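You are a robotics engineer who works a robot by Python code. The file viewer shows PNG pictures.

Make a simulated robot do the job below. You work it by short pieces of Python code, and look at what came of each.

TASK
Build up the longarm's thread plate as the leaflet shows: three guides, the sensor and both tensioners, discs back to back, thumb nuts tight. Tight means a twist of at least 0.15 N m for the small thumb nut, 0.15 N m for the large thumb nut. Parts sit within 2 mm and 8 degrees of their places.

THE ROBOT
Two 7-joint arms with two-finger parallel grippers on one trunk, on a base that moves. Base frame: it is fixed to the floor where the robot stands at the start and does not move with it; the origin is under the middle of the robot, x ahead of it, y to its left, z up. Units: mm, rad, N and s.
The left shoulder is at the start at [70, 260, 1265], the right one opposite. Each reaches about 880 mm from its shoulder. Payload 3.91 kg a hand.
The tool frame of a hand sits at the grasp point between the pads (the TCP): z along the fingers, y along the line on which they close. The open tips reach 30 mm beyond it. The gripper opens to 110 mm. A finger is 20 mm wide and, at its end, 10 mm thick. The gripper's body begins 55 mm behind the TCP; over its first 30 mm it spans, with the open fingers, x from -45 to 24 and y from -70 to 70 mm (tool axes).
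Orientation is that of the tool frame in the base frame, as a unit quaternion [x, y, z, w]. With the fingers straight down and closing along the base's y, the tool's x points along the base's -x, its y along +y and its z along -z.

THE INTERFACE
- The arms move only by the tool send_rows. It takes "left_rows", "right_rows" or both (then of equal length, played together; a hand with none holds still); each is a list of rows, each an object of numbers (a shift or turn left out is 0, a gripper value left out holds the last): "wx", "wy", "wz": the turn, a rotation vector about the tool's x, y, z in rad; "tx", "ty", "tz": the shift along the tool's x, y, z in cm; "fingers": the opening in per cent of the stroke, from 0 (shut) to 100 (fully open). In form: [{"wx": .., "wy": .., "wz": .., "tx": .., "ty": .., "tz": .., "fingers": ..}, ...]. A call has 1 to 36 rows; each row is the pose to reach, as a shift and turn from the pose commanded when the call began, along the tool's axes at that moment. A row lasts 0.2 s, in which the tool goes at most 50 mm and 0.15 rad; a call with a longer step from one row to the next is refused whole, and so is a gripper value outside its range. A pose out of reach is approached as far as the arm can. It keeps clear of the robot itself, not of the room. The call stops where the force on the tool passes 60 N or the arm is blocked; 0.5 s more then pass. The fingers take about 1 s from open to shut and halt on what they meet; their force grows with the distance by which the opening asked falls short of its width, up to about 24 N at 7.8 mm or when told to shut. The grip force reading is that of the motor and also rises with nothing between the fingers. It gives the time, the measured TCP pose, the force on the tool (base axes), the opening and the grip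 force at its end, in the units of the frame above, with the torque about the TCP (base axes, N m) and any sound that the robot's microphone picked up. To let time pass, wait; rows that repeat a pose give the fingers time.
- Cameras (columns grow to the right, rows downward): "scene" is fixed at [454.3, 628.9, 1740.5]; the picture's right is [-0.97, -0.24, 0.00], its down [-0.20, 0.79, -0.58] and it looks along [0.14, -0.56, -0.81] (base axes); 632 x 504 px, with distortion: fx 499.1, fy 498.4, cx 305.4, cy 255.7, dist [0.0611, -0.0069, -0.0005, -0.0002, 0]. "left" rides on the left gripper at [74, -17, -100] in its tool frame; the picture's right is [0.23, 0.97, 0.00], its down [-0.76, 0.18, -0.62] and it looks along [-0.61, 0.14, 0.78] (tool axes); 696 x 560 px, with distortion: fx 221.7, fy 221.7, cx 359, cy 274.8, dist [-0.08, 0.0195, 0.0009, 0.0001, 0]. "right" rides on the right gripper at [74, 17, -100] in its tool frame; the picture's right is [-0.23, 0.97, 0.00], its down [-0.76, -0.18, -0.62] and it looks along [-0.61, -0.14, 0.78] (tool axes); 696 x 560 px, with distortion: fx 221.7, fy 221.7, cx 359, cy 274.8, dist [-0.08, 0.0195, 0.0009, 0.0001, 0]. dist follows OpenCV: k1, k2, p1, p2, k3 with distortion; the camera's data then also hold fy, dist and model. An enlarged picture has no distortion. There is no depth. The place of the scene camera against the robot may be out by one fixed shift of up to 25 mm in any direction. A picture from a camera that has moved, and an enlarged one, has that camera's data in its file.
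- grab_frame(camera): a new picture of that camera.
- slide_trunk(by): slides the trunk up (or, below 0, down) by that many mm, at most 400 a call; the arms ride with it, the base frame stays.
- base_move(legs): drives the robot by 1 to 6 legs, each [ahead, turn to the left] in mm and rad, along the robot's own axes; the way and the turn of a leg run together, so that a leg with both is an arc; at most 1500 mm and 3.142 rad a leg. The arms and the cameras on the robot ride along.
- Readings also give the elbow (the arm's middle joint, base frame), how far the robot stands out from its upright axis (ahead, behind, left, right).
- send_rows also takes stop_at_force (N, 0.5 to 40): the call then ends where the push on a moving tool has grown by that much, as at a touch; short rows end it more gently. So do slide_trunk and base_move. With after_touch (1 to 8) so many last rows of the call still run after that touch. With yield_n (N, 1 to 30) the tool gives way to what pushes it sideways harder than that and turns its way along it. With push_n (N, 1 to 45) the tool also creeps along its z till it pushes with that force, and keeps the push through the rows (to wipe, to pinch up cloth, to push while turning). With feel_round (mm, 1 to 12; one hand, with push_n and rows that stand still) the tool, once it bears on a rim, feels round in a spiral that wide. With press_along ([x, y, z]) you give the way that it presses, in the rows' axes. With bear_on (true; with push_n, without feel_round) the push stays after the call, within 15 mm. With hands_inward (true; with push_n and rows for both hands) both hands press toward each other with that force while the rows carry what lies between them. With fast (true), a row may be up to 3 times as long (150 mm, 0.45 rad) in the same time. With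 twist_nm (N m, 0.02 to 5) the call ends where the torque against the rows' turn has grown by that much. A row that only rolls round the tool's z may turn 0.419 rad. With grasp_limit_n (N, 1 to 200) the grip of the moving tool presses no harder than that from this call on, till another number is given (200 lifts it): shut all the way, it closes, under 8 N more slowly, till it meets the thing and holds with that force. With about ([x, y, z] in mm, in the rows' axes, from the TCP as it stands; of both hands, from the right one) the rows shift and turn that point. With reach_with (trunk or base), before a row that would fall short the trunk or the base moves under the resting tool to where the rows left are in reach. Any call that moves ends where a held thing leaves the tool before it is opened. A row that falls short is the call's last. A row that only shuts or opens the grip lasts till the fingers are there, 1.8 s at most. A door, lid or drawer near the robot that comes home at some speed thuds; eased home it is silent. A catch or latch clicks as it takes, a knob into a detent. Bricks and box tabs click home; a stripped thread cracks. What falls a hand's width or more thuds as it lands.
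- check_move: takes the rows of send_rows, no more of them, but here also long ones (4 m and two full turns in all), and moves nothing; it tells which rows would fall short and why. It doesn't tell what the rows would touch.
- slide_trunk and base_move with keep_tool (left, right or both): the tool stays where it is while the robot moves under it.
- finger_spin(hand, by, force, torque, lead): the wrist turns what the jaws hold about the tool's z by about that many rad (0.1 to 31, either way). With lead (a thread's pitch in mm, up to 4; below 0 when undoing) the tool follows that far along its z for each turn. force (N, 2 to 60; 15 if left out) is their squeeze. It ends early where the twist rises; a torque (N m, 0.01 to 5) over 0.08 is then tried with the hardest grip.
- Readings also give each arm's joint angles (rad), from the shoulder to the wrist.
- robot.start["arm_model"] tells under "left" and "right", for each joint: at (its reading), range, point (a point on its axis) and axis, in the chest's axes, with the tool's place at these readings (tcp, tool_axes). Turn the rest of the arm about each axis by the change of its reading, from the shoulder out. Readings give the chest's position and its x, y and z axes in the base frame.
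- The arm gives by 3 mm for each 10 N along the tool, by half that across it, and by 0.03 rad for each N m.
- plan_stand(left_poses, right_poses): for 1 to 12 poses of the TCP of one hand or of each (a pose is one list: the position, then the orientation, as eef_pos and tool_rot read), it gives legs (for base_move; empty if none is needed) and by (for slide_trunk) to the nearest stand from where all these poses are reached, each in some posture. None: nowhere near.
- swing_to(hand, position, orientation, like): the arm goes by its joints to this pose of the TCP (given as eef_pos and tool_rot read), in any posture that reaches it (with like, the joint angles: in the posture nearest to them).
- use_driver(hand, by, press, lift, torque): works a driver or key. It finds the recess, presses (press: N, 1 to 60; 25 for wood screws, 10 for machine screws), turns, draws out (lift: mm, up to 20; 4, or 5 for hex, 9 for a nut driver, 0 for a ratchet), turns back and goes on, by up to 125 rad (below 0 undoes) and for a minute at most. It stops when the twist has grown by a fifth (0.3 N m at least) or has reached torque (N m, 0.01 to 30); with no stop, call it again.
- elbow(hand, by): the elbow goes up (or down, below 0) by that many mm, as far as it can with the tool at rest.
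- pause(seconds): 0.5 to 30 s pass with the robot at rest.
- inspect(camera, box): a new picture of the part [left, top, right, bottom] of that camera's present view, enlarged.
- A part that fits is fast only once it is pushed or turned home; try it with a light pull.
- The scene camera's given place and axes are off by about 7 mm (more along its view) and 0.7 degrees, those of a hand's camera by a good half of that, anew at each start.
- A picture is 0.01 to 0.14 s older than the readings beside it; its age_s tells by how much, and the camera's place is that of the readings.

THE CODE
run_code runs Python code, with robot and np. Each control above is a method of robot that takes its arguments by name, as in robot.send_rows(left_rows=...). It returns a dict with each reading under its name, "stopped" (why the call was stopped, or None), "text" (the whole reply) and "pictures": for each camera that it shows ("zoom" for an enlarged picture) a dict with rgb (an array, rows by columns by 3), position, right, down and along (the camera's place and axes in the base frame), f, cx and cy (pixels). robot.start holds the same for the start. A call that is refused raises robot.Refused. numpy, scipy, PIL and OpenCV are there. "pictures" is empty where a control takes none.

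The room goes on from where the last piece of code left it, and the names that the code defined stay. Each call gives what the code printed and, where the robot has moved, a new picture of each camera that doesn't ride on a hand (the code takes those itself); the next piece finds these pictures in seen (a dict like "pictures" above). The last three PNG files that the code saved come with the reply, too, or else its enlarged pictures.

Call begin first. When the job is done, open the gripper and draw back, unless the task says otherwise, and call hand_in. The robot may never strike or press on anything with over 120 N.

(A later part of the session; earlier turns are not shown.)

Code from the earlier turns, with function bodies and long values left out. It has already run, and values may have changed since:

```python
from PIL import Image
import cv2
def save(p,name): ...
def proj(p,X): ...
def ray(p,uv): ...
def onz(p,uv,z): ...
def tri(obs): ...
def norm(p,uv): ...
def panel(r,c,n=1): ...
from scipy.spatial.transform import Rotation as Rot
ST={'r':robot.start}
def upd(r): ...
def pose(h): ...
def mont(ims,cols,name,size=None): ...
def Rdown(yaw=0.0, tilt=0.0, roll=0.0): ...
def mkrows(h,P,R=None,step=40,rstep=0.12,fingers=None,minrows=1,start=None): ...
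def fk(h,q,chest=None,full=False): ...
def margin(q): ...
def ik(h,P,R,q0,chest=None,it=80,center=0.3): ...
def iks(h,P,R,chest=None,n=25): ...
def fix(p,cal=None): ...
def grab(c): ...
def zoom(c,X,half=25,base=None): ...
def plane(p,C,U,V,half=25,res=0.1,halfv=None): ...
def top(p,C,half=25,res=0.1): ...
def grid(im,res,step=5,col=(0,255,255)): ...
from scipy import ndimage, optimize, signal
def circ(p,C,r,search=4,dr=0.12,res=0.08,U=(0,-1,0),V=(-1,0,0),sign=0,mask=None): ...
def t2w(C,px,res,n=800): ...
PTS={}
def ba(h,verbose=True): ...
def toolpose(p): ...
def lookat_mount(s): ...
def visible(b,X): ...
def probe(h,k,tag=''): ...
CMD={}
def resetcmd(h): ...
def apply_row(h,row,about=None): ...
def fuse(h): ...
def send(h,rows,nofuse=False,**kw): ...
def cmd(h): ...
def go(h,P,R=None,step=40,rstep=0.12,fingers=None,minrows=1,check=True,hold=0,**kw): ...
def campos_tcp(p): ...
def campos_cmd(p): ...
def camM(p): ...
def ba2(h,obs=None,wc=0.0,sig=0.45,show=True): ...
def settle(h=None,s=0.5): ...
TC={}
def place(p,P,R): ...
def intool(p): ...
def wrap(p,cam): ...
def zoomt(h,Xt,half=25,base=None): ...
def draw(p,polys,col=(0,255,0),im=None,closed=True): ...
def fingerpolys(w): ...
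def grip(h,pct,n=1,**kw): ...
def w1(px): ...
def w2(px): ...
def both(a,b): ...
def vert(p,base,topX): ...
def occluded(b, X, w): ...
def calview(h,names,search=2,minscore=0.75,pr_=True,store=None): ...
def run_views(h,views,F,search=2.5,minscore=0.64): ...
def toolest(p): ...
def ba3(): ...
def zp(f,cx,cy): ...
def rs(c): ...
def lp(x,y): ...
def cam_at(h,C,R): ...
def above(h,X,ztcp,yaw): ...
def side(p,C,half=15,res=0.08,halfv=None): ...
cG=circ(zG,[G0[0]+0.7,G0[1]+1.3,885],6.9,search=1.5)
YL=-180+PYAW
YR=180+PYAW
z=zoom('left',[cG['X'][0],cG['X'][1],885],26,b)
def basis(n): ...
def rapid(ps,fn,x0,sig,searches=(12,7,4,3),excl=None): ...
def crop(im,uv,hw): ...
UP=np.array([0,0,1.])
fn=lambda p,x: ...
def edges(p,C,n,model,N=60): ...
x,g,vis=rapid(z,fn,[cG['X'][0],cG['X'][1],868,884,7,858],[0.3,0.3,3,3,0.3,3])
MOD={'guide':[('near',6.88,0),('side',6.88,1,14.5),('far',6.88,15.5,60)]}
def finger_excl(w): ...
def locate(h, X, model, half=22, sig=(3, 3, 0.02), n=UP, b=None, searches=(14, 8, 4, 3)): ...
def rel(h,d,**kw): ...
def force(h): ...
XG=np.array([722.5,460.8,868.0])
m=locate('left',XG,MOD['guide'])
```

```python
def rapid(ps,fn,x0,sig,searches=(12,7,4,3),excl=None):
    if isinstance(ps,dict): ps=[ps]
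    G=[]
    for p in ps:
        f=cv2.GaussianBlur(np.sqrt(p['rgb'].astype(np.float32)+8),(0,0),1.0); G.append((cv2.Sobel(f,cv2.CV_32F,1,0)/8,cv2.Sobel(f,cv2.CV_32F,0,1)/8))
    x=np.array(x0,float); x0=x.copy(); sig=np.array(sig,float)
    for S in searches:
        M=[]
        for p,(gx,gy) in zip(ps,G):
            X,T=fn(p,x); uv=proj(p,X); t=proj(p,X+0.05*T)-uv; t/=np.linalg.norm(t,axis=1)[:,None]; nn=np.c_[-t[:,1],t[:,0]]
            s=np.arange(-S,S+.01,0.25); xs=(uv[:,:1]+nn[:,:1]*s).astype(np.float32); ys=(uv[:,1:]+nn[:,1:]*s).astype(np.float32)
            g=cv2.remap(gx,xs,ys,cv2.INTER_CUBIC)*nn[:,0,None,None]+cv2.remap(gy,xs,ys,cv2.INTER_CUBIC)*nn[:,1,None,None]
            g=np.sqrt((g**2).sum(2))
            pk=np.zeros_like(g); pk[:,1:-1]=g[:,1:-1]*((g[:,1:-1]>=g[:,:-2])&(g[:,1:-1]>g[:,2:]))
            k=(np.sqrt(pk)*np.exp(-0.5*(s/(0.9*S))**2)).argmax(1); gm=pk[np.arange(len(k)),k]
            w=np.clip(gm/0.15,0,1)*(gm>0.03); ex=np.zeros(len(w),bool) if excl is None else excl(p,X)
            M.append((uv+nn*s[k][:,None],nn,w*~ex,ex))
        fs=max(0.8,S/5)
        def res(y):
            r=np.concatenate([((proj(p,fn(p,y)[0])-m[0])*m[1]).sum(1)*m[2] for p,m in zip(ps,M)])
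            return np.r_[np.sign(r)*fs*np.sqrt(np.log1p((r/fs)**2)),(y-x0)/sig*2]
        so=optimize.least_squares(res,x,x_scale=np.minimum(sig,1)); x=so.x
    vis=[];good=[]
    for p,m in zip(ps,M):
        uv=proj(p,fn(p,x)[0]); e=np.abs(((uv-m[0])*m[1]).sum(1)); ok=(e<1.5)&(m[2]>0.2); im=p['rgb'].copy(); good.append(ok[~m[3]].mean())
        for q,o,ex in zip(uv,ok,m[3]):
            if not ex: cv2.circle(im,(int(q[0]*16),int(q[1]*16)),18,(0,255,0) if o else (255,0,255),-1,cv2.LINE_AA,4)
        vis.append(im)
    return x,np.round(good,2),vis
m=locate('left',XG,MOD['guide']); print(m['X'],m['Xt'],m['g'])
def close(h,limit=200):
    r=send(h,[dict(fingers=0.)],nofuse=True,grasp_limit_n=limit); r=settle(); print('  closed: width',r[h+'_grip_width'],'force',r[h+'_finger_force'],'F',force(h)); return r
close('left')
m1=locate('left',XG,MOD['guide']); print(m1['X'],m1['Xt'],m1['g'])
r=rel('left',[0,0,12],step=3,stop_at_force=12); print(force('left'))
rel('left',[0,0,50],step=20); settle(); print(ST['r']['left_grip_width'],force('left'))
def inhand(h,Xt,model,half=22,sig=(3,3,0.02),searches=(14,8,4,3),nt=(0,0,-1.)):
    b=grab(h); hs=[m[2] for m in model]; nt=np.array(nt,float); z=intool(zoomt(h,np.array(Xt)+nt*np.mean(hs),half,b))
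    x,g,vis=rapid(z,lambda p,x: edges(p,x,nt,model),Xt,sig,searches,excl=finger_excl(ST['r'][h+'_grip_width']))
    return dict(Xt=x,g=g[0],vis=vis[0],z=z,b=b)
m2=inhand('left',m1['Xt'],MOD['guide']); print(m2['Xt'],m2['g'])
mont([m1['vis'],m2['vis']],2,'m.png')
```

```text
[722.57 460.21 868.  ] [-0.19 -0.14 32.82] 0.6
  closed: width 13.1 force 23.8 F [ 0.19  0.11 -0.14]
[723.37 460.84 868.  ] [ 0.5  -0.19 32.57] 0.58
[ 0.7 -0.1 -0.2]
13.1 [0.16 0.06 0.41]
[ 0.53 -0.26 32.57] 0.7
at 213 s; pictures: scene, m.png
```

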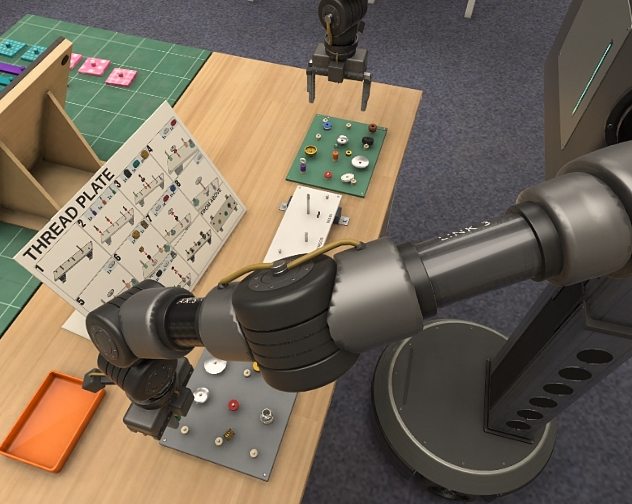

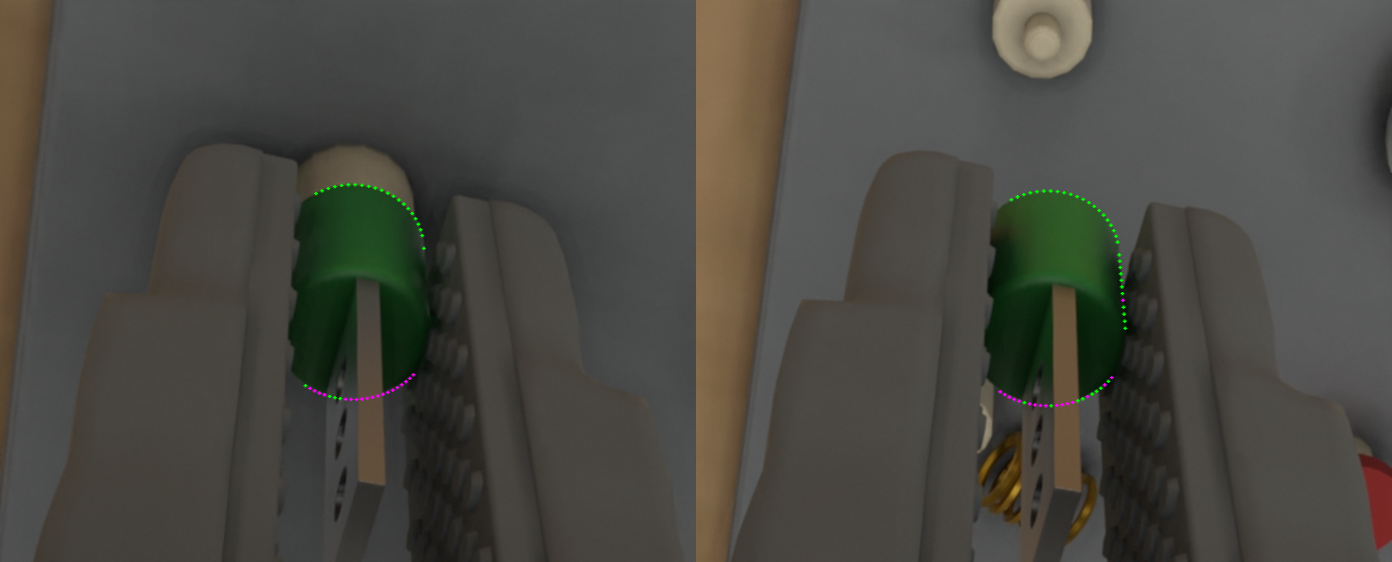

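```python
ZP=888.1
LM=['gr','pre','or','sen','main','pu','s1','s2','s3','s4']
HELD={'left':None,'right':None}   # (Xt, radius, height)
def hidden(b,X):
    h=b['cam']
    if occluded(b,X,ST['r'][h+'_grip_width']): return True
    if HELD[h] is not None:
        Xt,r_,ht=HELD[h]; o=TC[h][0]; Y=b['R'].inv().apply(np.array(X)-b['P']); S=o+(Y-o)*np.linspace(0.3,1,300)[:,None]
        if ((np.hypot(S[:,0]-Xt[0],S[:,1]-Xt[1])<r_+3)&(S[:,2]<Xt[2]+0.5)&(S[:,2]>Xt[2]-ht)).any(): return True
    return False
def localize(h,names=None,b=None,show=False,zsig=0.5):
    b=grab(h) if b is None else b; obs=[]; ims=[]; used=[]
    for k in (LM if names is None else names):
        X,r_=PTS[k]; d=X-b['position']; D=np.linalg.norm(d)
        if not visible(b,X) or hidden(b,X) or -d[2]/D<np.cos(np.radians(55)): continue
        z=zoom(h,X,10,b); c=circ(z,X,r_,search=1.8,dr=0.03,res=0.05)
        if c['score']<0.55: continue
        obs.append((X,ray(z,c['uv'])[1],D*(0.0006 if c['score']>0.75 else 0.0012)/(-d[2]/D)**0.5)); ims.append(c['vis']); used.append(k)
    def res(v):
        o=b['position']+v[:3]; Rr=Rot.from_rotvec(v[3:]*1e-3)
        r=np.concatenate([np.cross(X-o,Rr.apply(d))/np.hypot(s,0.06) for X,d,s in obs]+[np.zeros(1)])
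        return np.r_[np.sign(r)*2*np.sqrt(np.log1p((r/2)**2)),v[:3]/np.array([0.6,0.6,zsig]),v[3:]/0.6]
    s=optimize.least_squares(res,np.zeros(6)); v=s.x; Rr=Rot.from_rotvec(v[3:]*1e-3)
    R=Rr*b['R']; P=b['position']+v[:3]-R.apply(TC[h][0])
    if show: print('  loc',used,'shift',v,'res',np.linalg.norm(s.fun[:3*len(obs)].reshape(-1,3),axis=1))
    return dict(P=P,R=R,used=used,ims=ims,b=b,n=len(obs))
def offset(h,pin,Xt,show=True):
    L=localize(h,show=show); e=PTS[pin][0]-(L['P']+L['R'].apply(Xt))
    if show: print('  pin top - part bottom',e)
    return e,L
def over(h,pin,Xt,gap,R,**kw): return go(h,PTS[pin][0]+[0,0,gap]-R.apply(Xt),R,**kw)
Xt=m2['Xt']; HELD['left']=(Xt,7,45)
go('left',[700,400,1000],Rdown(YL)); over('left','gr',Xt,60,Rdown(YL)); over('left','gr',Xt,24,Rdown(YL),step=15); settle()
e,L=offset('left','gr',Xt)
rel('left',[e[0],e[1],0]); settle(); e,L=offset('left','gr',Xt)
over_z=rel('left',[e[0],e[1],e[2]+3],step=8); settle(); e,L=offset('left','gr',Xt)
m2=inhand('left',Xt,MOD['guide']); print(m2['Xt'])
mont([m2['vis'],L['b']['rgb']],2,'m.png')
```

```text
loc ['or', 's3'] shift [ 0.15  0.23 -0.16  0.13 -0.04  0.23] res [0.98 0.68]
  pin top - part bottom [ -0.46  -0.55 -24.02]
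  loc ['or', 's3'] shift [ 0.36 -0.01 -0.3   0.04 -0.09  0.01] res [0.46 0.14]
  pin top - part bottom [ -0.01   0.78 -24.21]
  loc ['or', 's3'] shift [0.09 0.41 0.34 0.05 0.02 0.13] res [0.57 0.49]
  pin top - part bottom [ 0.19  0.76 -2.48]
[ 0.64 -0.34 32.57]
at 221 s; pictures: scene, m.png
```

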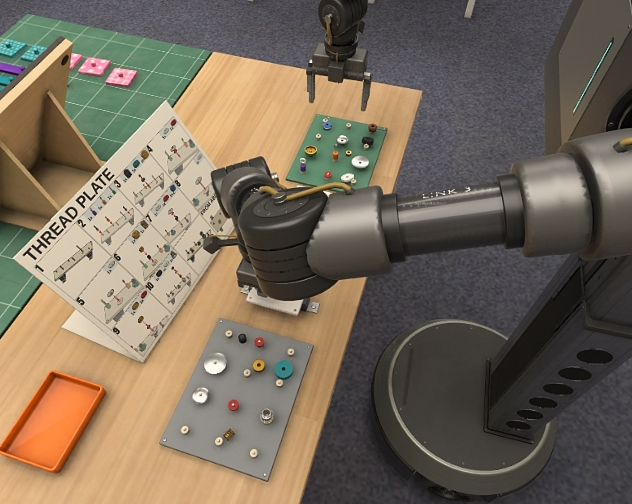

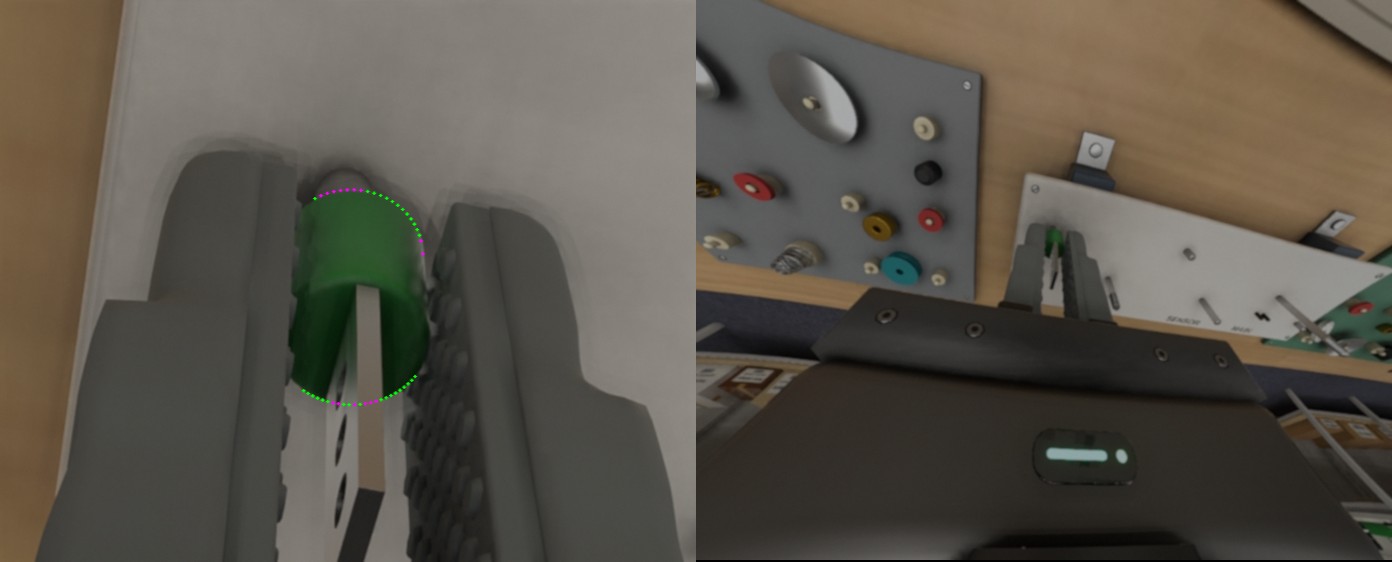

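```python
def occluded(b,X,w):
    Xt=b['R'].inv().apply(np.array(X)-b['P']); o=TC[b['cam']][0]
    S=o+(Xt-o)*np.linspace(0,1,300)[:,None]; ay=np.abs(S[:,1])
    f=(np.abs(S[:,0])<12)&(S[:,2]<32)&(S[:,2]>-60)&(ay>w/2-2)&(ay<w/2+17)
    body=(S[:,2]<-45)&(S[:,0]<28)
    return bool(f.any() or body.any())
def trim(h,pin,Xt,tol=0.25,n=6,gain=0.8,show=True):
    for i in range(n):
        e,L=offset(h,pin,Xt,show=False)
        if show: print('  trim',e,L['used'])
        if np.hypot(e[0],e[1])<tol or i==n-1: break
        rel(h,[gain*e[0],gain*e[1],0]); settle()
    return e,L
e,L=trim('left','gr',Xt)
Image.new('RGB',(8,8)).save('m.png')
```

```text
trim [ 0.18  0.76 -2.49] ['or', 's3']
  trim [ 0.16 -0.19 -2.47] ['or', 's3']
  trim [ 0.17 -0.15 -2.46] ['or', 's3']
at 223 s; pictures: scene, m.png
```

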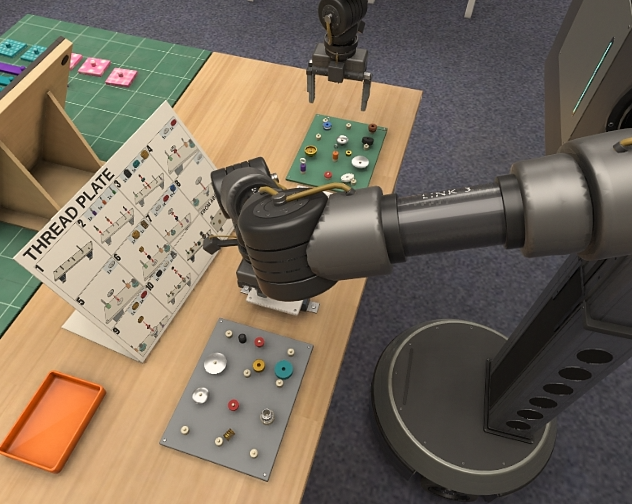

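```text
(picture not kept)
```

```python
def down(h,dist,step=1.5,flim=6,show=True,lat=8):
    n=int(np.ceil(dist/step-1e-6)); out=[]
    for i in range(n):
        P,R=cmd(h); d=R.inv().apply([0,0,-dist/n]); row=dict(tx=float(d[0]/10),ty=float(d[1]/10),tz=float(d[2]/10))
        r=send(h,[row]*4,nofuse=True); F=force(h); out.append((cmd(h)[0][2],F))
        if show: print('   z %.1f read %.1f'%(cmd(h)[0][2],r[h+'_eef_pos'][2]),F,r[h+'_grip_width'])
        if F[2]>flim or np.hypot(F[0],F[1])>lat or r['stopped']: break
    return out
o=down('left',13.5,flim=8)
e,L=offset('left','gr',Xt); m2=inhand('left',Xt,MOD['guide']); print(m2['Xt'])
Image.fromarray(m2['vis']).save('m.png')
```

```text
z 931.7 read 932.8 [ 0.09 -0.15 -0.09] 13.1
   z 930.2 read 931.3 [0.   0.16 0.16] 13.1
   z 928.7 read 928.9 [0.68 0.87 0.24] 13.1
   z 927.2 read 927.1 [ 0.59 -0.16  0.  ] 13.1
   z 925.7 read 926.5 [ 1.73 -0.11  0.55] 13.1
   z 924.2 read 923.7 [ 0.49 -0.9   0.17] 13.1
   z 922.7 read 923.8 [ 1.78 -1.54  1.16] 13.1
   z 921.2 read 922.2 [ 2.12 -2.16  1.38] 13.1
   z 919.7 read 921.6 [ 2.15 -2.15  2.02] 13.1
  loc ['or', 's3'] shift [-0.29  0.14  0.22  0.02  0.06  0.07] res [0.27 0.29]
  pin top - part bottom [ 0.03 -0.37  9.52]
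[ 0.56 -0.24 32.57]
at 231 s; pictures: scene, m.png
```

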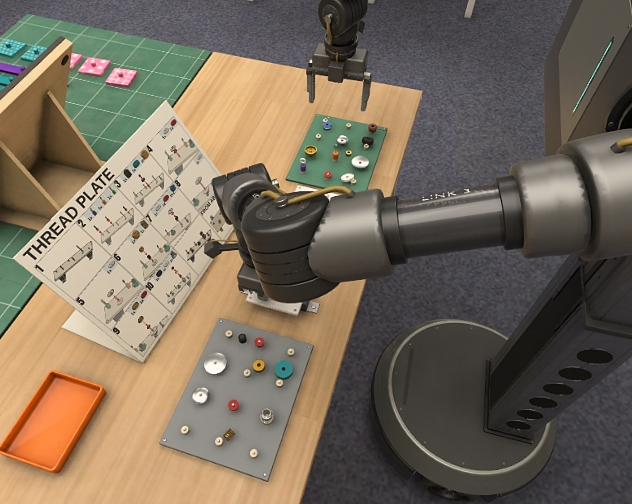

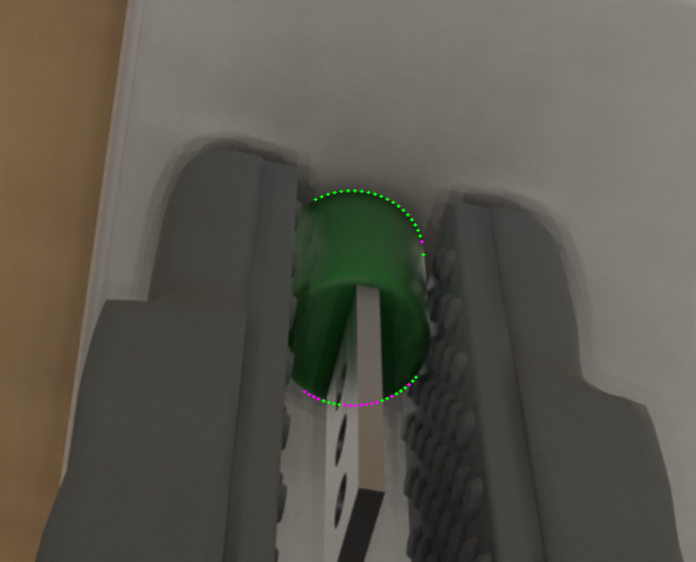

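```python
rel('left',[0.3,-0.3,0])
o=down('left',6,step=1,flim=14)
print(ST['r']['text'])
e,L=offset('left','gr',Xt); m2=inhand('left',Xt,MOD['guide']); print(m2['Xt'])
Image.fromarray(m2['vis']).save('m.png')
```

```text
heard: snap
   z 919.0 read 921.6 [ 0.42 -1.09  5.07] 13.1
   z 918.0 read 921.6 [ 1.09 -0.96  7.18] 13.1
   z 917.0 read 921.5 [-0.77 -1.55  9.12] 13.1
   z 916.0 read 921.5 [-0.84 -1.62 11.9 ] 13.1
   z 915.0 read 921.4 [-1.01 -1.06 13.41] 13.1
   z 914.0 read 921.4 [-1.62 -0.76 15.9 ] 13.1
t: 236.9
left_eef_pos: [663.9, 177.8, 921.4]
left_tool_rot: [1.0, -0.031, 0.001, 0.001]
left_wrist_force: [-1.4, -0.6, 15.4]
left_mean force: [-1.62, -0.76, 15.9]
left_wrist_torque: [-0.05, 0.05, 0.03]
left_grip_width: 13.1
left_finger_force: 24.0
left_joint angles: [1.304, 0.291, -1.962, 1.258, -1.047, -0.106, -0.644]
left_elbow: [543.5, 340.9, 1303.9]
right_eef_pos: [619.4, -282.7, 1038.6]
right_tool_rot: [-0.706, 0.708, 0.0, 0.002]
right_wrist_force: [-0.2, -0.4, -0.7]
right_mean force: [-0.06, -0.08, 0.15]
right_wrist_torque: [0.02, -0.01, -0.01]
right_grip_width: 110.0
right_finger_force: 0.1
right_joint angles: [1.6, 0.634, -2.047, 1.78, -1.115, -0.068, 1.127]
right_elbow: [511.2, -462.8, 1408.4]
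left joints allow a turn about the tool's z of: [2.618, -3.84]
trunk travel left (down, up): [-922.0, 18.0]
robot x, y, heading: [121.8, -4.6, -0.003]
stands out: [643.0, 284.0, 422.0, 542.0]
chest position: [119.1, -0.8, 1414.1]
chest axes: [[1.0, 0.0005, 0.0015], [-0.0005, 1.0, 0.0007], [-0.0015, -0.0007, 1.0]]
  loc ['or', 's3'] shift [-0.41  0.19 -0.31  0.12  0.02  0.08] res [0.51 0.37]
  pin top - part bottom [-0.27 -0.08  9.64]
[ 0.58 -0.22 32.57]
at 237 s; pictures: scene, m.png
```

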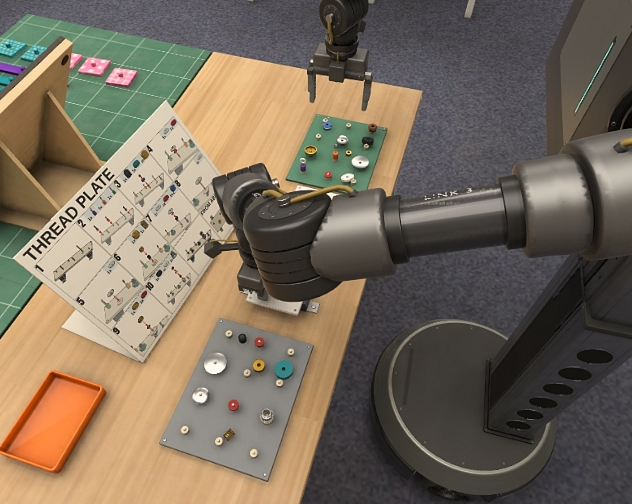

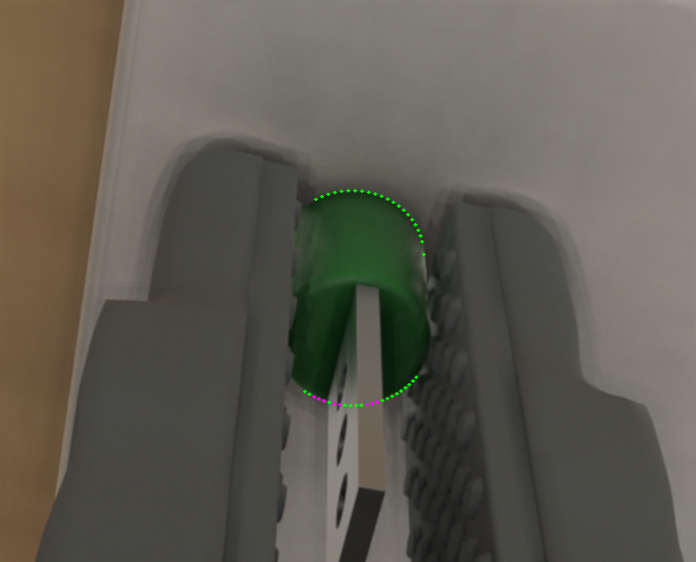

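```python
def upz(h,d):
    P,R=cmd(h); v=R.inv().apply([0,0,d]); r=send(h,[dict(tx=float(v[0]/10),ty=float(v[1]/10),tz=float(v[2]/10))]*4,nofuse=True); print('   z %.1f read %.1f'%(cmd(h)[0][2],r[h+'_eef_pos'][2]),force(h)); return force(h)
upz('left',7); upz('left',1.0); upz('left',0.8); upz('left',-1.5)
def release(h,w_mm,lift=45):
    grip(h,w_mm/1.1); settle(); HELD[h]=None
    if lift: rel(h,[0,0,lift],step=12)
release('left',26,60)
X=np.r_[PTS['gr'][0][:2],ZP]
go('left',[640,200,1000],Rdown(-135)); b=above('left',X,1000,-90); z=zoom('left',X+[0,0,20],20,b)
go('left',[660,260,980],Rdown(-90,-15),hold=1); settle(); m=locate('left',X,MOD['guide'],half=35,sig=(0.05,0.05,3)); print(m['X'],m['g'])
mont([grid(top(z,X+[0,0,16],14,0.05),0.05,2),m['vis']],2,'m.png'); LM.remove('gr')
```

```text
z 921.0 read 921.4 [ 0.04 -2.13  0.66]
   z 922.0 read 921.4 [ 0.19 -3.14 -2.35]
   z 922.8 read 921.4 [ 2.56 -3.18 -4.47]
   z 921.3 read 921.4 [ 2.2  -2.1   0.29]
[662.94 177.92 887.82] 0.43
at 250 s; pictures: scene, m.png
```

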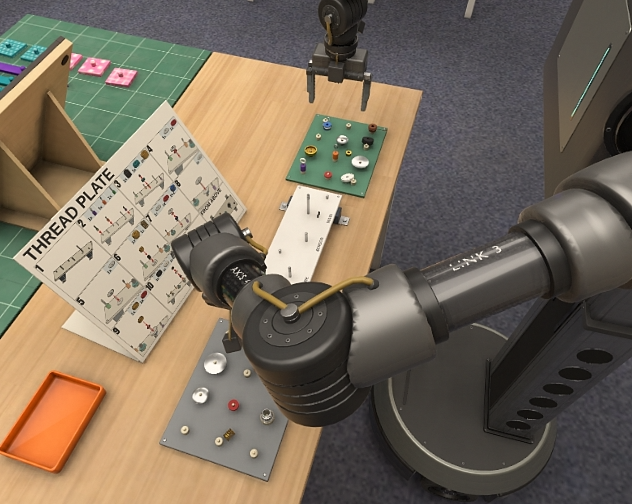

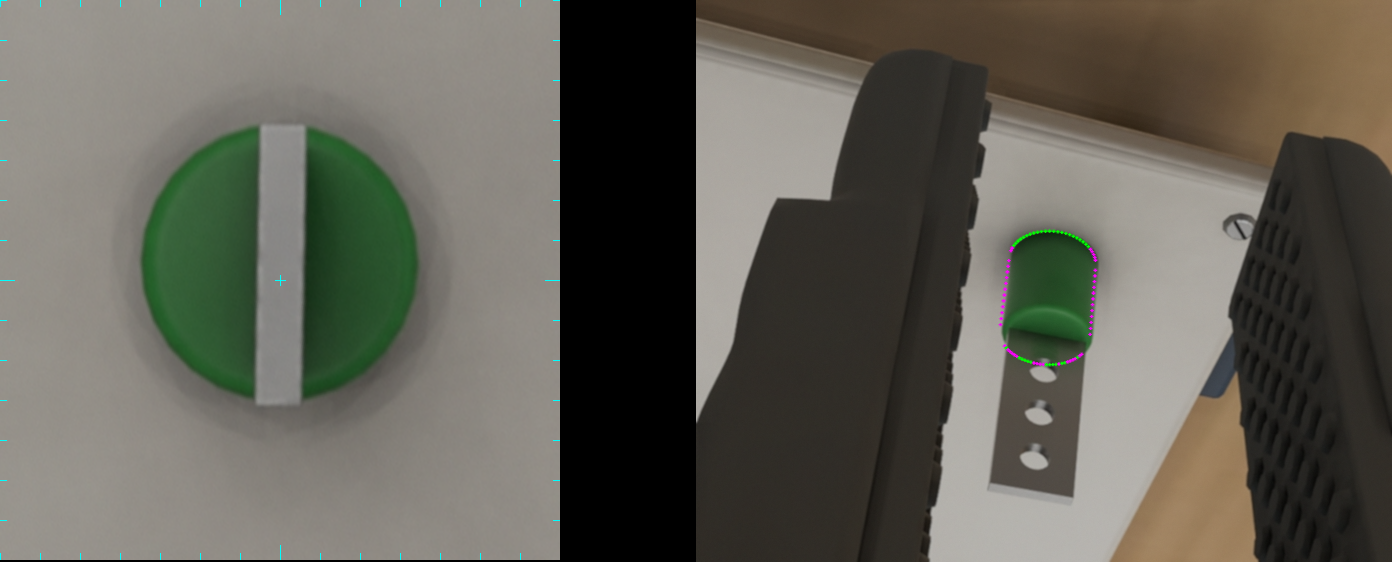

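```python
def travel(h,P,R,zsafe=1010,fingers=None):
    P0,R0=cmd(h); P=np.array(P,float)
    if P0[2]<zsafe-1: go(h,[P0[0],P0[1],zsafe],R0,step=30)
    go(h,[P[0],P[1],max(zsafe,P[2])],R,fingers=fingers)
    if P[2]<zsafe-1: go(h,P,R,step=30)
def approach(h,X,model,ztip,R,open_mm,clear=22,tol=0.35,half=22,zsafe=1010,xoff=0):
    X=np.array(X,float); zt=ztip+30; ox=R.apply([xoff,0,0])
    travel(h,[X[0]-ox[0],X[1]-ox[1],zt+clear],R,zsafe=zsafe,fingers=open_mm/1.1); settle()
    m=locate(h,X,model,half=half); print('  hover',m['X'],m['Xt'],m['g'])
    if m['g']<0.35 or np.hypot(m['Xt'][0]-xoff,m['Xt'][1])>3.5:
        Image.fromarray(m['vis']).save('m.png'); raise RuntimeError('not found')
    d=R.apply([m['Xt'][0]-xoff,m['Xt'][1],0]); rel(h,[d[0],d[1],0])
    P,_=cmd(h); r=go(h,[P[0],P[1],zt],R,step=8,stop_at_force=4,check=False); settle()
    if r['stopped']: raise RuntimeError('touched')
    X=m['X']
    for i in range(4):
        m=locate(h,X,model,half=half); print('  low',m['X'],m['Xt'],m['g'],force(h))
        if np.hypot((m['Xt'][0]-xoff)*0.6,m['Xt'][1])<tol or i==3: break
        d=R.apply([m['Xt'][0]-xoff,m['Xt'][1],0])*0.8; rel(h,[d[0],d[1],0]); settle()
    return m
def take(h,m,model,r_,ht,limit=200,half=22):
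    close(h,limit)
    m1=inhand(h,m['Xt'],model,half=half); print('  gripped',m1['Xt'],m1['g'])
    r=rel(h,[0,0,12],step=3,stop_at_force=10)
    if r['stopped']: raise RuntimeError('stuck')
    rel(h,[0,0,45],step=15); settle()
    m2=inhand(h,m1['Xt'],model,half=half); print('  lifted',m2['Xt'],m2['g'],ST['r'][h+'_grip_width']); HELD[h]=(m2['Xt'],r_,ht)
    return m2
PARK={'left':[600,400,1050],'right':[590,-350,1050]}
def park(h): travel(h,PARK[h],Rdown(-90 if h=='left' else 90),zsafe=1020)
park('left')
MOD['guide']=[('near',6.88,0),('side',6.88,1,14.5),('far',6.88,15.7,60)]
m=approach('right',[613.9,-258.05,868.2],MOD['guide'],871,Rdown(YR),24,clear=30)
m2=take('right',m,MOD['guide'],7,45)
mont([m['vis'],m2['vis']],2,'m.png')
```

```text
hover [ 613.6  -257.72  868.2 ] [-0.06  0.06 63.72] 0.96
  low [ 614.61 -258.07  868.2 ] [ 0.8   0.28 33.29] 0.65 [-0.27 -0.26  0.23]
  low [ 614.78 -258.12  868.2 ] [ 0.66  0.26 33.37] 0.69 [ 0.08 -0.07  0.14]
  low [ 614.1  -257.28  868.2 ] [-0.28 -0.53 33.22] 0.6 [ 0.09 -0.1   0.11]
  low [ 614.02 -257.15  868.2 ] [-0.24 -0.46 33.18] 0.58 [-0.21  0.29  0.06]
  closed: width 13.0 force 24.4 F [ 0.04 -0.41  0.27]
  gripped [-0.47  0.06 33.18] 0.66
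  lifted [-0.44  0.15 33.18] 0.91 13.0
at 267 s; pictures: scene, m.png
```

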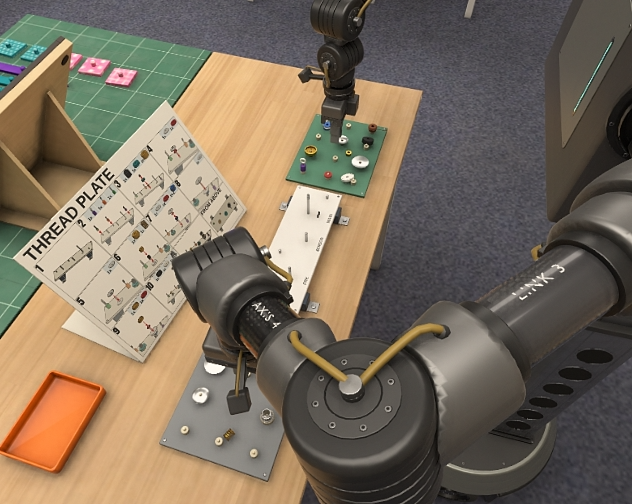

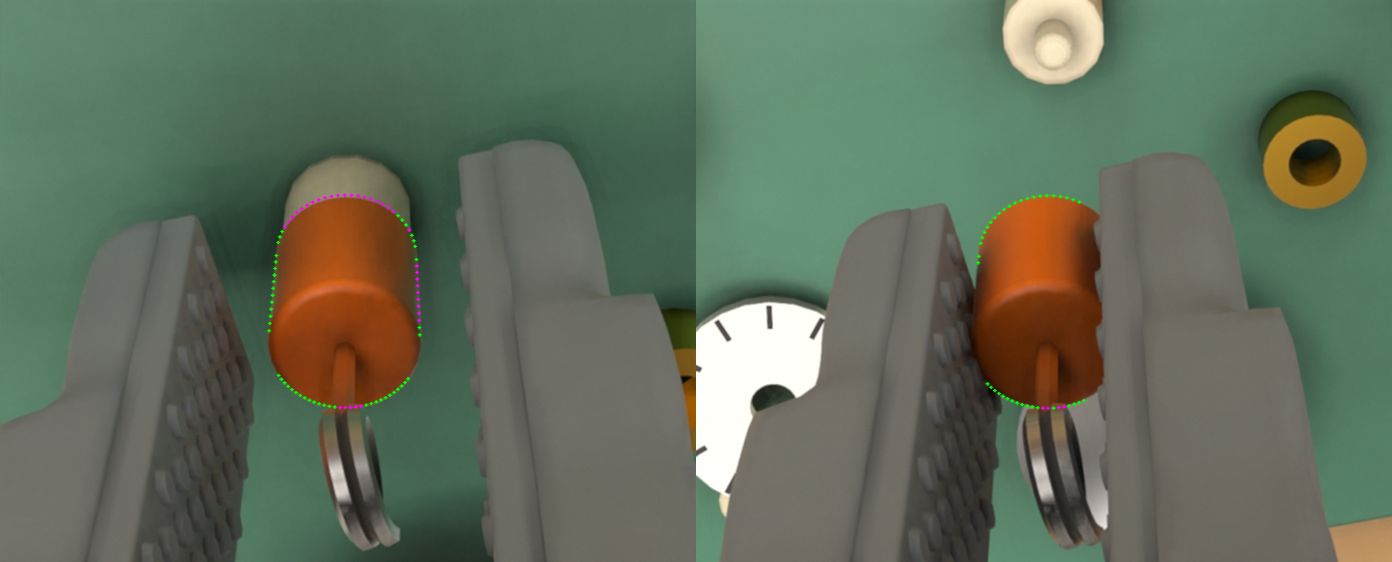

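```python
def bring(h,pin,Xt,R,gap=2.5,zsafe=1015,high=24):
    P=PTS[pin][0]+[0,0,high]-R.apply(Xt)
    travel(h,P,R,zsafe=max(zsafe,P[2])); settle()
    e,L=offset(h,pin,Xt)
    rel(h,[e[0],e[1],e[2]+gap],step=8); settle()
    return trim(h,pin,Xt,tol=0.3)
Xt=m2['Xt']; e,L=bring('right','or',Xt,Rdown(YR)); print(ST['r']['right_joint angles'])
m2=inhand('right',Xt,MOD['guide']); print(m2['Xt'])
mont([m2['vis'],L['b']['rgb']],2,'m.png')
```

```text
loc ['or', 'pu', 's1', 's3'] shift [ 0.02 -0.39 -0.04 -0.23  0.01 -0.29] res [0.75 0.13 0.82 0.26]
  pin top - part bottom [  0.29  -0.47 -24.56]
  (off command by [-1.42 -0.64 13.07] )
  trim [  1.03   0.3  -15.43] ['pu', 's1', 's3']
  (off command by [-2.14 -2.08 13.57] )
  trim [  0.61   1.19 -15.22] ['pu', 's1', 's3']
  (off command by [-0.83 -1.72 12.97] )
  trim [  0.18   0.13 -15.79] ['s1', 's3']
[1.288, -0.408, -2.155, 0.581, -1.079, 0.234, -0.38]
[-0.37  0.23 33.18]
at 275 s; pictures: scene, m.png
```

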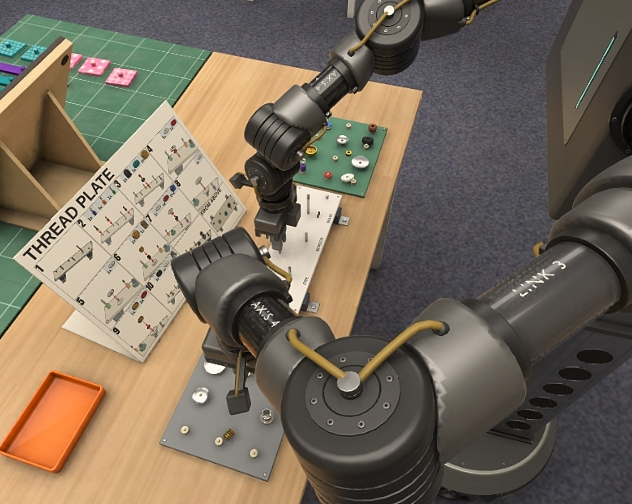

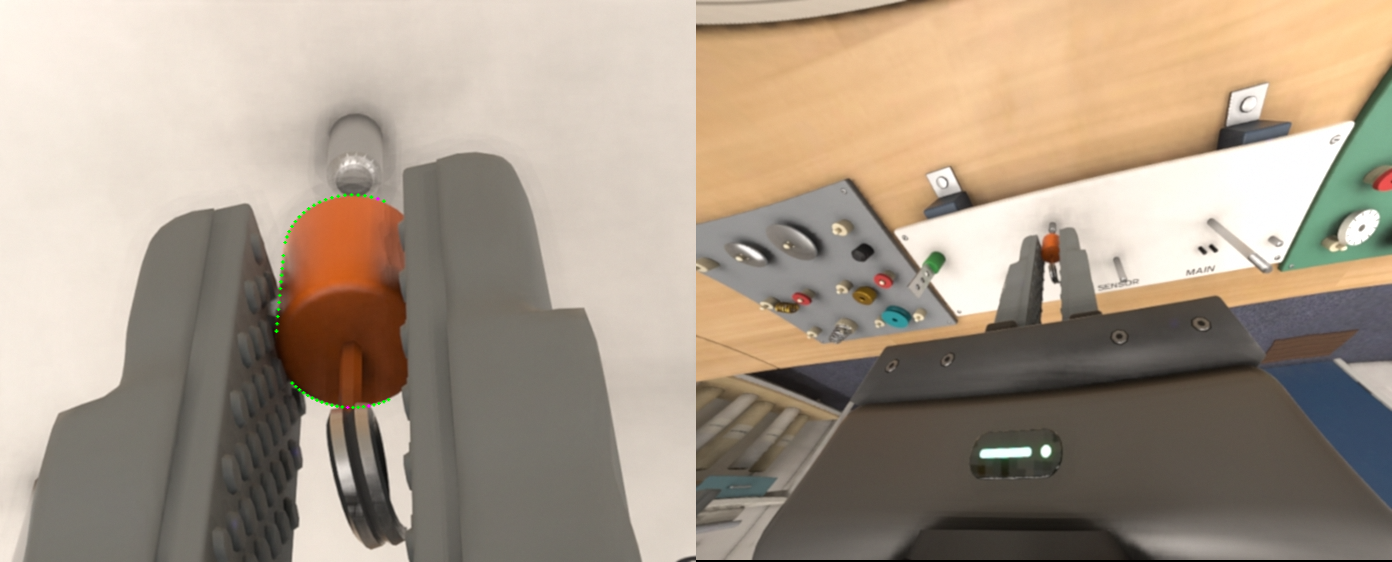

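```python
print(ST['r']['text'])
r=rel('right',[0,0,45],step=15); print(r['text'][:50],r['right_eef_pos'],cmd('right')[0],r['right_joint angles'],r['chest position'])
P=PTS['or'][0]+[0,0,23]
for cx in[120,170,200]:
  for cz in [1250,1300,1350,1410]:
    q,e,el=ik('right',P,Rdown(YR),ST['r']['right_joint angles'],[cx,0,cz]); q2,e2,_=ik('right',PTS['pre'][0]+[0,0,0],Rdown(YR),ST['r']['right_joint angles'],[cx,0,cz]); print(cx,cz,q,round(e,1),round(margin(q),2),'| pre',q2,round(e2,1))
```

```text
t: 275.2
left_eef_pos: [600.2, 399.6, 1051.7]
left_tool_rot: [0.709, 0.706, 0.0, -0.001]
left_wrist_force: [0.7, -0.2, 0.0]
left_mean force: [0.1, -0.33, 0.44]
left_wrist_torque: [0.04, 0.0, 0.02]
left_grip_width: 26.1
left_finger_force: 0.2
left_joint angles: [1.508, 0.937, -1.864, 1.761, -1.241, -0.098, 0.808]
left_elbow: [436.0, 547.3, 1400.0]
right_eef_pos: [663.2, 71.3, 946.1]
right_tool_rot: [0.999, -0.031, -0.002, -0.005]
right_wrist_force: [0.1, -0.3, -0.9]
right_mean force: [-0.34, 0.08, 0.01]
right_wrist_torque: [0.0, 0.02, 0.0]
right_grip_width: 13.0
right_finger_force: 23.9
right_joint angles: [1.288, -0.408, -2.155, 0.581, -1.079, 0.234, -0.38]
right_elbow: [510.6, -85.6, 1310.8]
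trunk travel left (down, up): [-933.0, 7.0]
robot x, y, heading: [121.8, -4.6, -0.003]
stands out: [642.0, 284.0, 625.0, 335.0]
chest position: [121.8, 0.6, 1422.1]
chest axes: [[1.0, 0.0005, -0.0002], [-0.0005, 1.0, -0.0002], [0.0002, 0.0002, 1.0]]
  (off command by [-1.83 -0.62 13.07] )
t: 277.0
left_eef_pos: [600.3, 399.5, 1051.7]
left [662.4, 72.1, 991.3] [664.23  72.72 978.23] [1.389, -0.344, -2.044, 0.771, -1.148, 0.173, -0.314] [121.8, 0.5, 1422.1]
120 1250 [ 1.62 -0.29 -1.99  1.02 -1.22  0.26 -0.16] 0.0 0.11 | pre [ 1.62 -0.4  -1.98  0.98 -1.23  0.27 -0.08] 11.8
120 1300 [ 1.48 -0.31 -1.95  0.89 -1.24  0.16 -0.27] 0.0 0.09 | pre [ 1.47 -0.4  -1.94  0.84 -1.26  0.15 -0.2 ] 29.1
120 1350 [ 1.33 -0.35 -1.88  0.68 -1.25  0.04 -0.44] 0.0 0.05 | pre [ 1.31 -0.4  -1.88  0.63 -1.27  0.01 -0.37] 65.0
120 1410 [ 1.24 -0.4  -2.22  0.46 -1.06  0.29 -0.41] 56.8 0.0 | pre [ 1.09 -0.4  -1.69  0.03 -1.18 -0.1  -1.04] 168.8
170 1250 [ 1.65 -0.24 -1.96  1.3  -1.19  0.18  0.05] 0.0 0.16 | pre [ 1.64 -0.37 -1.95  1.25 -1.21  0.19  0.14] 0.0
170 1300 [ 1.51 -0.25 -1.95  1.2  -1.21  0.07 -0.04] 0.0 0.16 | pre [ 1.5  -0.38 -1.93  1.14 -1.24  0.07  0.04] 0.0
170 1350 [ 1.36 -0.26 -1.9   1.06 -1.23 -0.04 -0.17] 0.0 0.14 | pre [ 1.33 -0.39 -1.89  0.99 -1.26 -0.06 -0.1 ] 0.0
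170 1410 [ 1.16 -0.28 -1.74  0.8  -1.26 -0.25 -0.43] 0.0 0.12 | pre [ 1.08 -0.4  -1.61  0.68 -1.31 -0.4  -0.46] 8.3
200 1250 [ 1.66 -0.23 -1.96  1.44 -1.18  0.14  0.17] 0.0 0.17 | pre [ 1.65 -0.37 -1.93  1.38 -1.2   0.15  0.25] 0.0
200 1300 [ 1.52 -0.23 -1.95  1.35 -1.2   0.03  0.08] 0.0 0.17 | pre [ 1.5  -0.37 -1.93  1.28 -1.23  0.04  0.16] 0.0
200 1350 [ 1.38 -0.24 -1.92  1.22 -1.22 -0.08 -0.03] 0.0 0.17 | pre [ 1.34 -0.37 -1.91  1.14 -1.26 -0.09  0.03] 0.0
200 1410 [ 1.18 -0.25 -1.82  1.   -1.24 -0.24 -0.25] 0.0 0.16 | pre [ 1.12 -0.38 -1.77  0.9  -1.29 -0.31 -0.23] 0.0
at 277 s; pictures: scene
```

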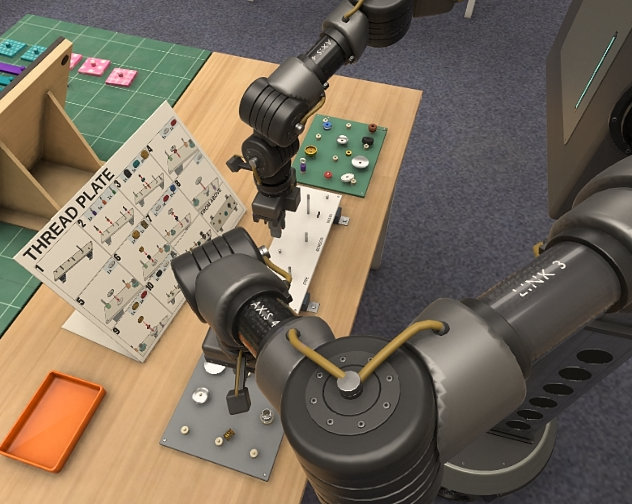

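```python
def fuse(h):
    c=CMD[h]; P,R=pose(h); e=P-c['P']
    if np.linalg.norm(e)>4:
        print('  (off command by',e,')')
        if np.linalg.norm(ST['r'][h+'_wrist_force'])<3: resetcmd(h)
        return e
    K=c['v']/(c['v']+0.55); c['P']=c['P']+K*e; c['v']*=1-K
    K=c['vr']/(c['vr']+1.0); c['R']=c['R']*Rot.from_rotvec(K*(c['R'].inv()*R).as_rotvec()); c['vr']*=1-K
    return e
def trunk_to(z):
    r=upd(robot.slide_trunk(by=float(z-ST['r']['chest position'][2]),keep_tool='both')); r=settle()
    for h in CMD: resetcmd(h)
    print('trunk',r['chest position'],r['left_eef_pos'],r['right_eef_pos'],r['left_joint angles'],r['right_joint angles'],r['left_elbow'])
resetcmd('right'); rel('right',[0,0,25])
trunk_to(1280)
print(robot.check_move(right_rows=mkrows('right',PTS['or'][0]+[0,0,15],Rdown(YR)))['text'])
```

```text
trunk [121.3, -0.3, 1282.2] [600.6, 399.8, 1051.8] [663.5, 71.3, 1016.8] [1.85, 0.965, -1.866, 1.89, -1.463, 0.133, 0.904] [1.696, -0.255, -1.84, 1.054, -1.36, 0.258, -0.187] [421.3, 552.3, 1336.3]
every row is in reach
at 281 s; pictures: scene
```

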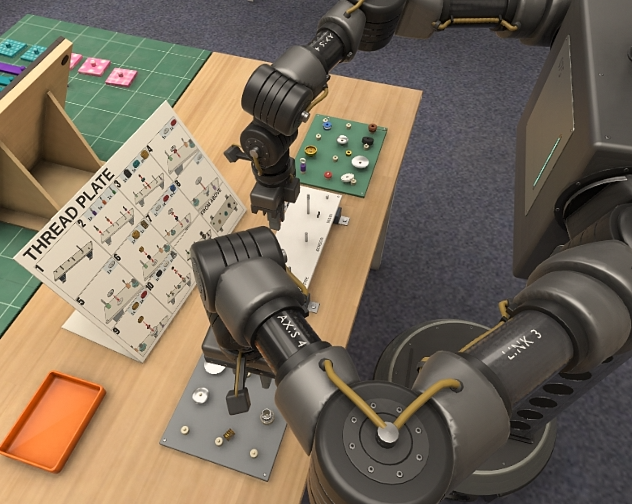

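```python
e,L=bring('right','or',Xt,Rdown(YR)); print(ST['r']['right_joint angles'],ST['r']['chest position'])
if np.hypot(e[0],e[1])<0.6 and abs(e[2]+2.5)<1.5:
    o=down('right',-e[2]+14,flim=8)
e,L=offset('right','or',Xt); m2=inhand('right',Xt,MOD['guide']); print(m2['Xt'])
Image.fromarray(m2['vis']).save('m.png')
```

```text
loc ['or', 'pu', 's1', 's3'] shift [-0.3   0.14 -0.4  -0.21  0.04 -0.63] res [0.89 0.37 1.47 0.69]
  pin top - part bottom [  1.12  -0.7  -23.12]
  trim [ 0.15  0.12 -3.31] ['s3']
[1.574, -0.291, -1.988, 0.991, -1.216, 0.222, -0.183] [120.2, 0.2, 1283.8]
   z 933.1 read 934.1 [-0.07 -0.14  0.29] 13.0
   z 931.6 read 931.6 [-0.04 -0.1   0.04] 13.0
   z 930.2 read 930.4 [-0.39  0.26 -0.29] 13.0
   z 928.7 read 928.7 [-0.17 -0.46 -0.06] 13.0
   z 927.3 read 928.2 [-0.39 -0.77  0.23] 13.0
   z 925.8 read 925.8 [-0.83 -0.8   0.13] 13.0
   z 924.4 read 924.4 [-0.73 -0.75  0.01] 13.0
   z 923.0 read 923.4 [ 0.09 -0.3   0.19] 13.0
   z 921.5 read 922.9 [ 0.01 -0.17  0.07] 13.0
   heard: snap
   z 920.1 read 922.6 [-0.46 -0.05  2.65] 13.0
   z 918.6 read 922.6 [-0.17 -0.53  5.06] 13.0
   z 917.2 read 922.6 [-0.72 -0.7   9.36] 13.0
  loc ['s3'] shift [-0.27 -0.73 -0.49 -0.2   0.    0.07] res [0.49]
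  pin top - part bottom [-0.36  0.57  9.26]
[-0.24  0.27 33.18]
at 295 s; pictures: scene, m.png
```

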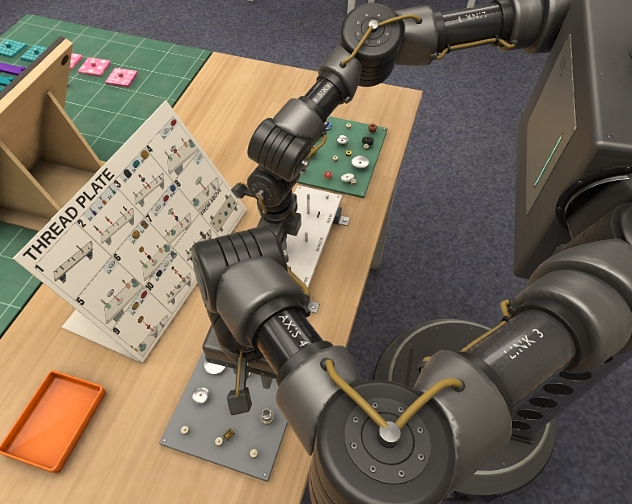

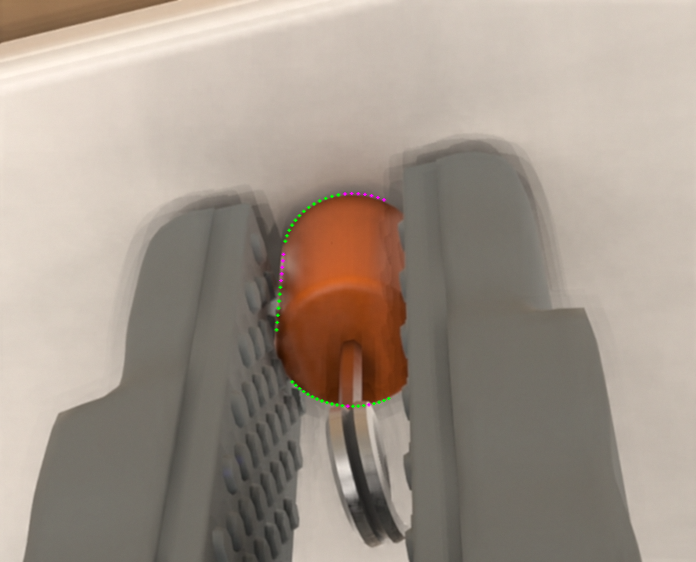

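```python
upz('right',5.3); upz('right',1.2); upz('right',-1.0)
release('right',26,60); LM.remove('or')
X=np.r_[PTS['or'][0][:2],ZP]
go('right',[640,60,1015],Rdown(YR)); b=above('right',X,1015,150); zo=zoom('right',X+[0,0,20],20,b)
m=approach('right',[680.7,-197.3,868.2],MOD['guide'],871,Rdown(YR),24,clear=35,zsafe=1015,tol=0.5)
m2=take('right',m,MOD['guide'],7,45)
mont([grid(top(zo,X+[0,0,16],14,0.05),0.05,2),m2['vis']],2,'m.png')
```

```text
z 922.5 read 922.6 [-0.51 -0.82 -1.61]
   heard: pop
   z 923.7 read 924.5 [-1.04 -0.32 -2.82]
   z 922.7 read 924.0 [ 0.24 -0.12 -0.49]
  hover [ 681.79 -197.74  868.2 ] [ 0.85  1.37 67.92] 0.82
  low [ 681.61 -198.26  868.2 ] [ 0.5   0.6  33.12] 0.67 [ 0.48  0.36 -0.02]
  low [ 681.06 -197.4   868.2 ] [-0.58 -0.34 34.1 ] 0.76 [ 0.34 -0.41 -0.07]
  closed: width 13.2 force 24.2 F [ 0.07 -0.28  0.21]
  gripped [-0.9  -0.18 34.1 ] 0.79
  lifted [-0.89 -0.15 34.1 ] 0.84 13.2
at 316 s; pictures: scene, m.png
```

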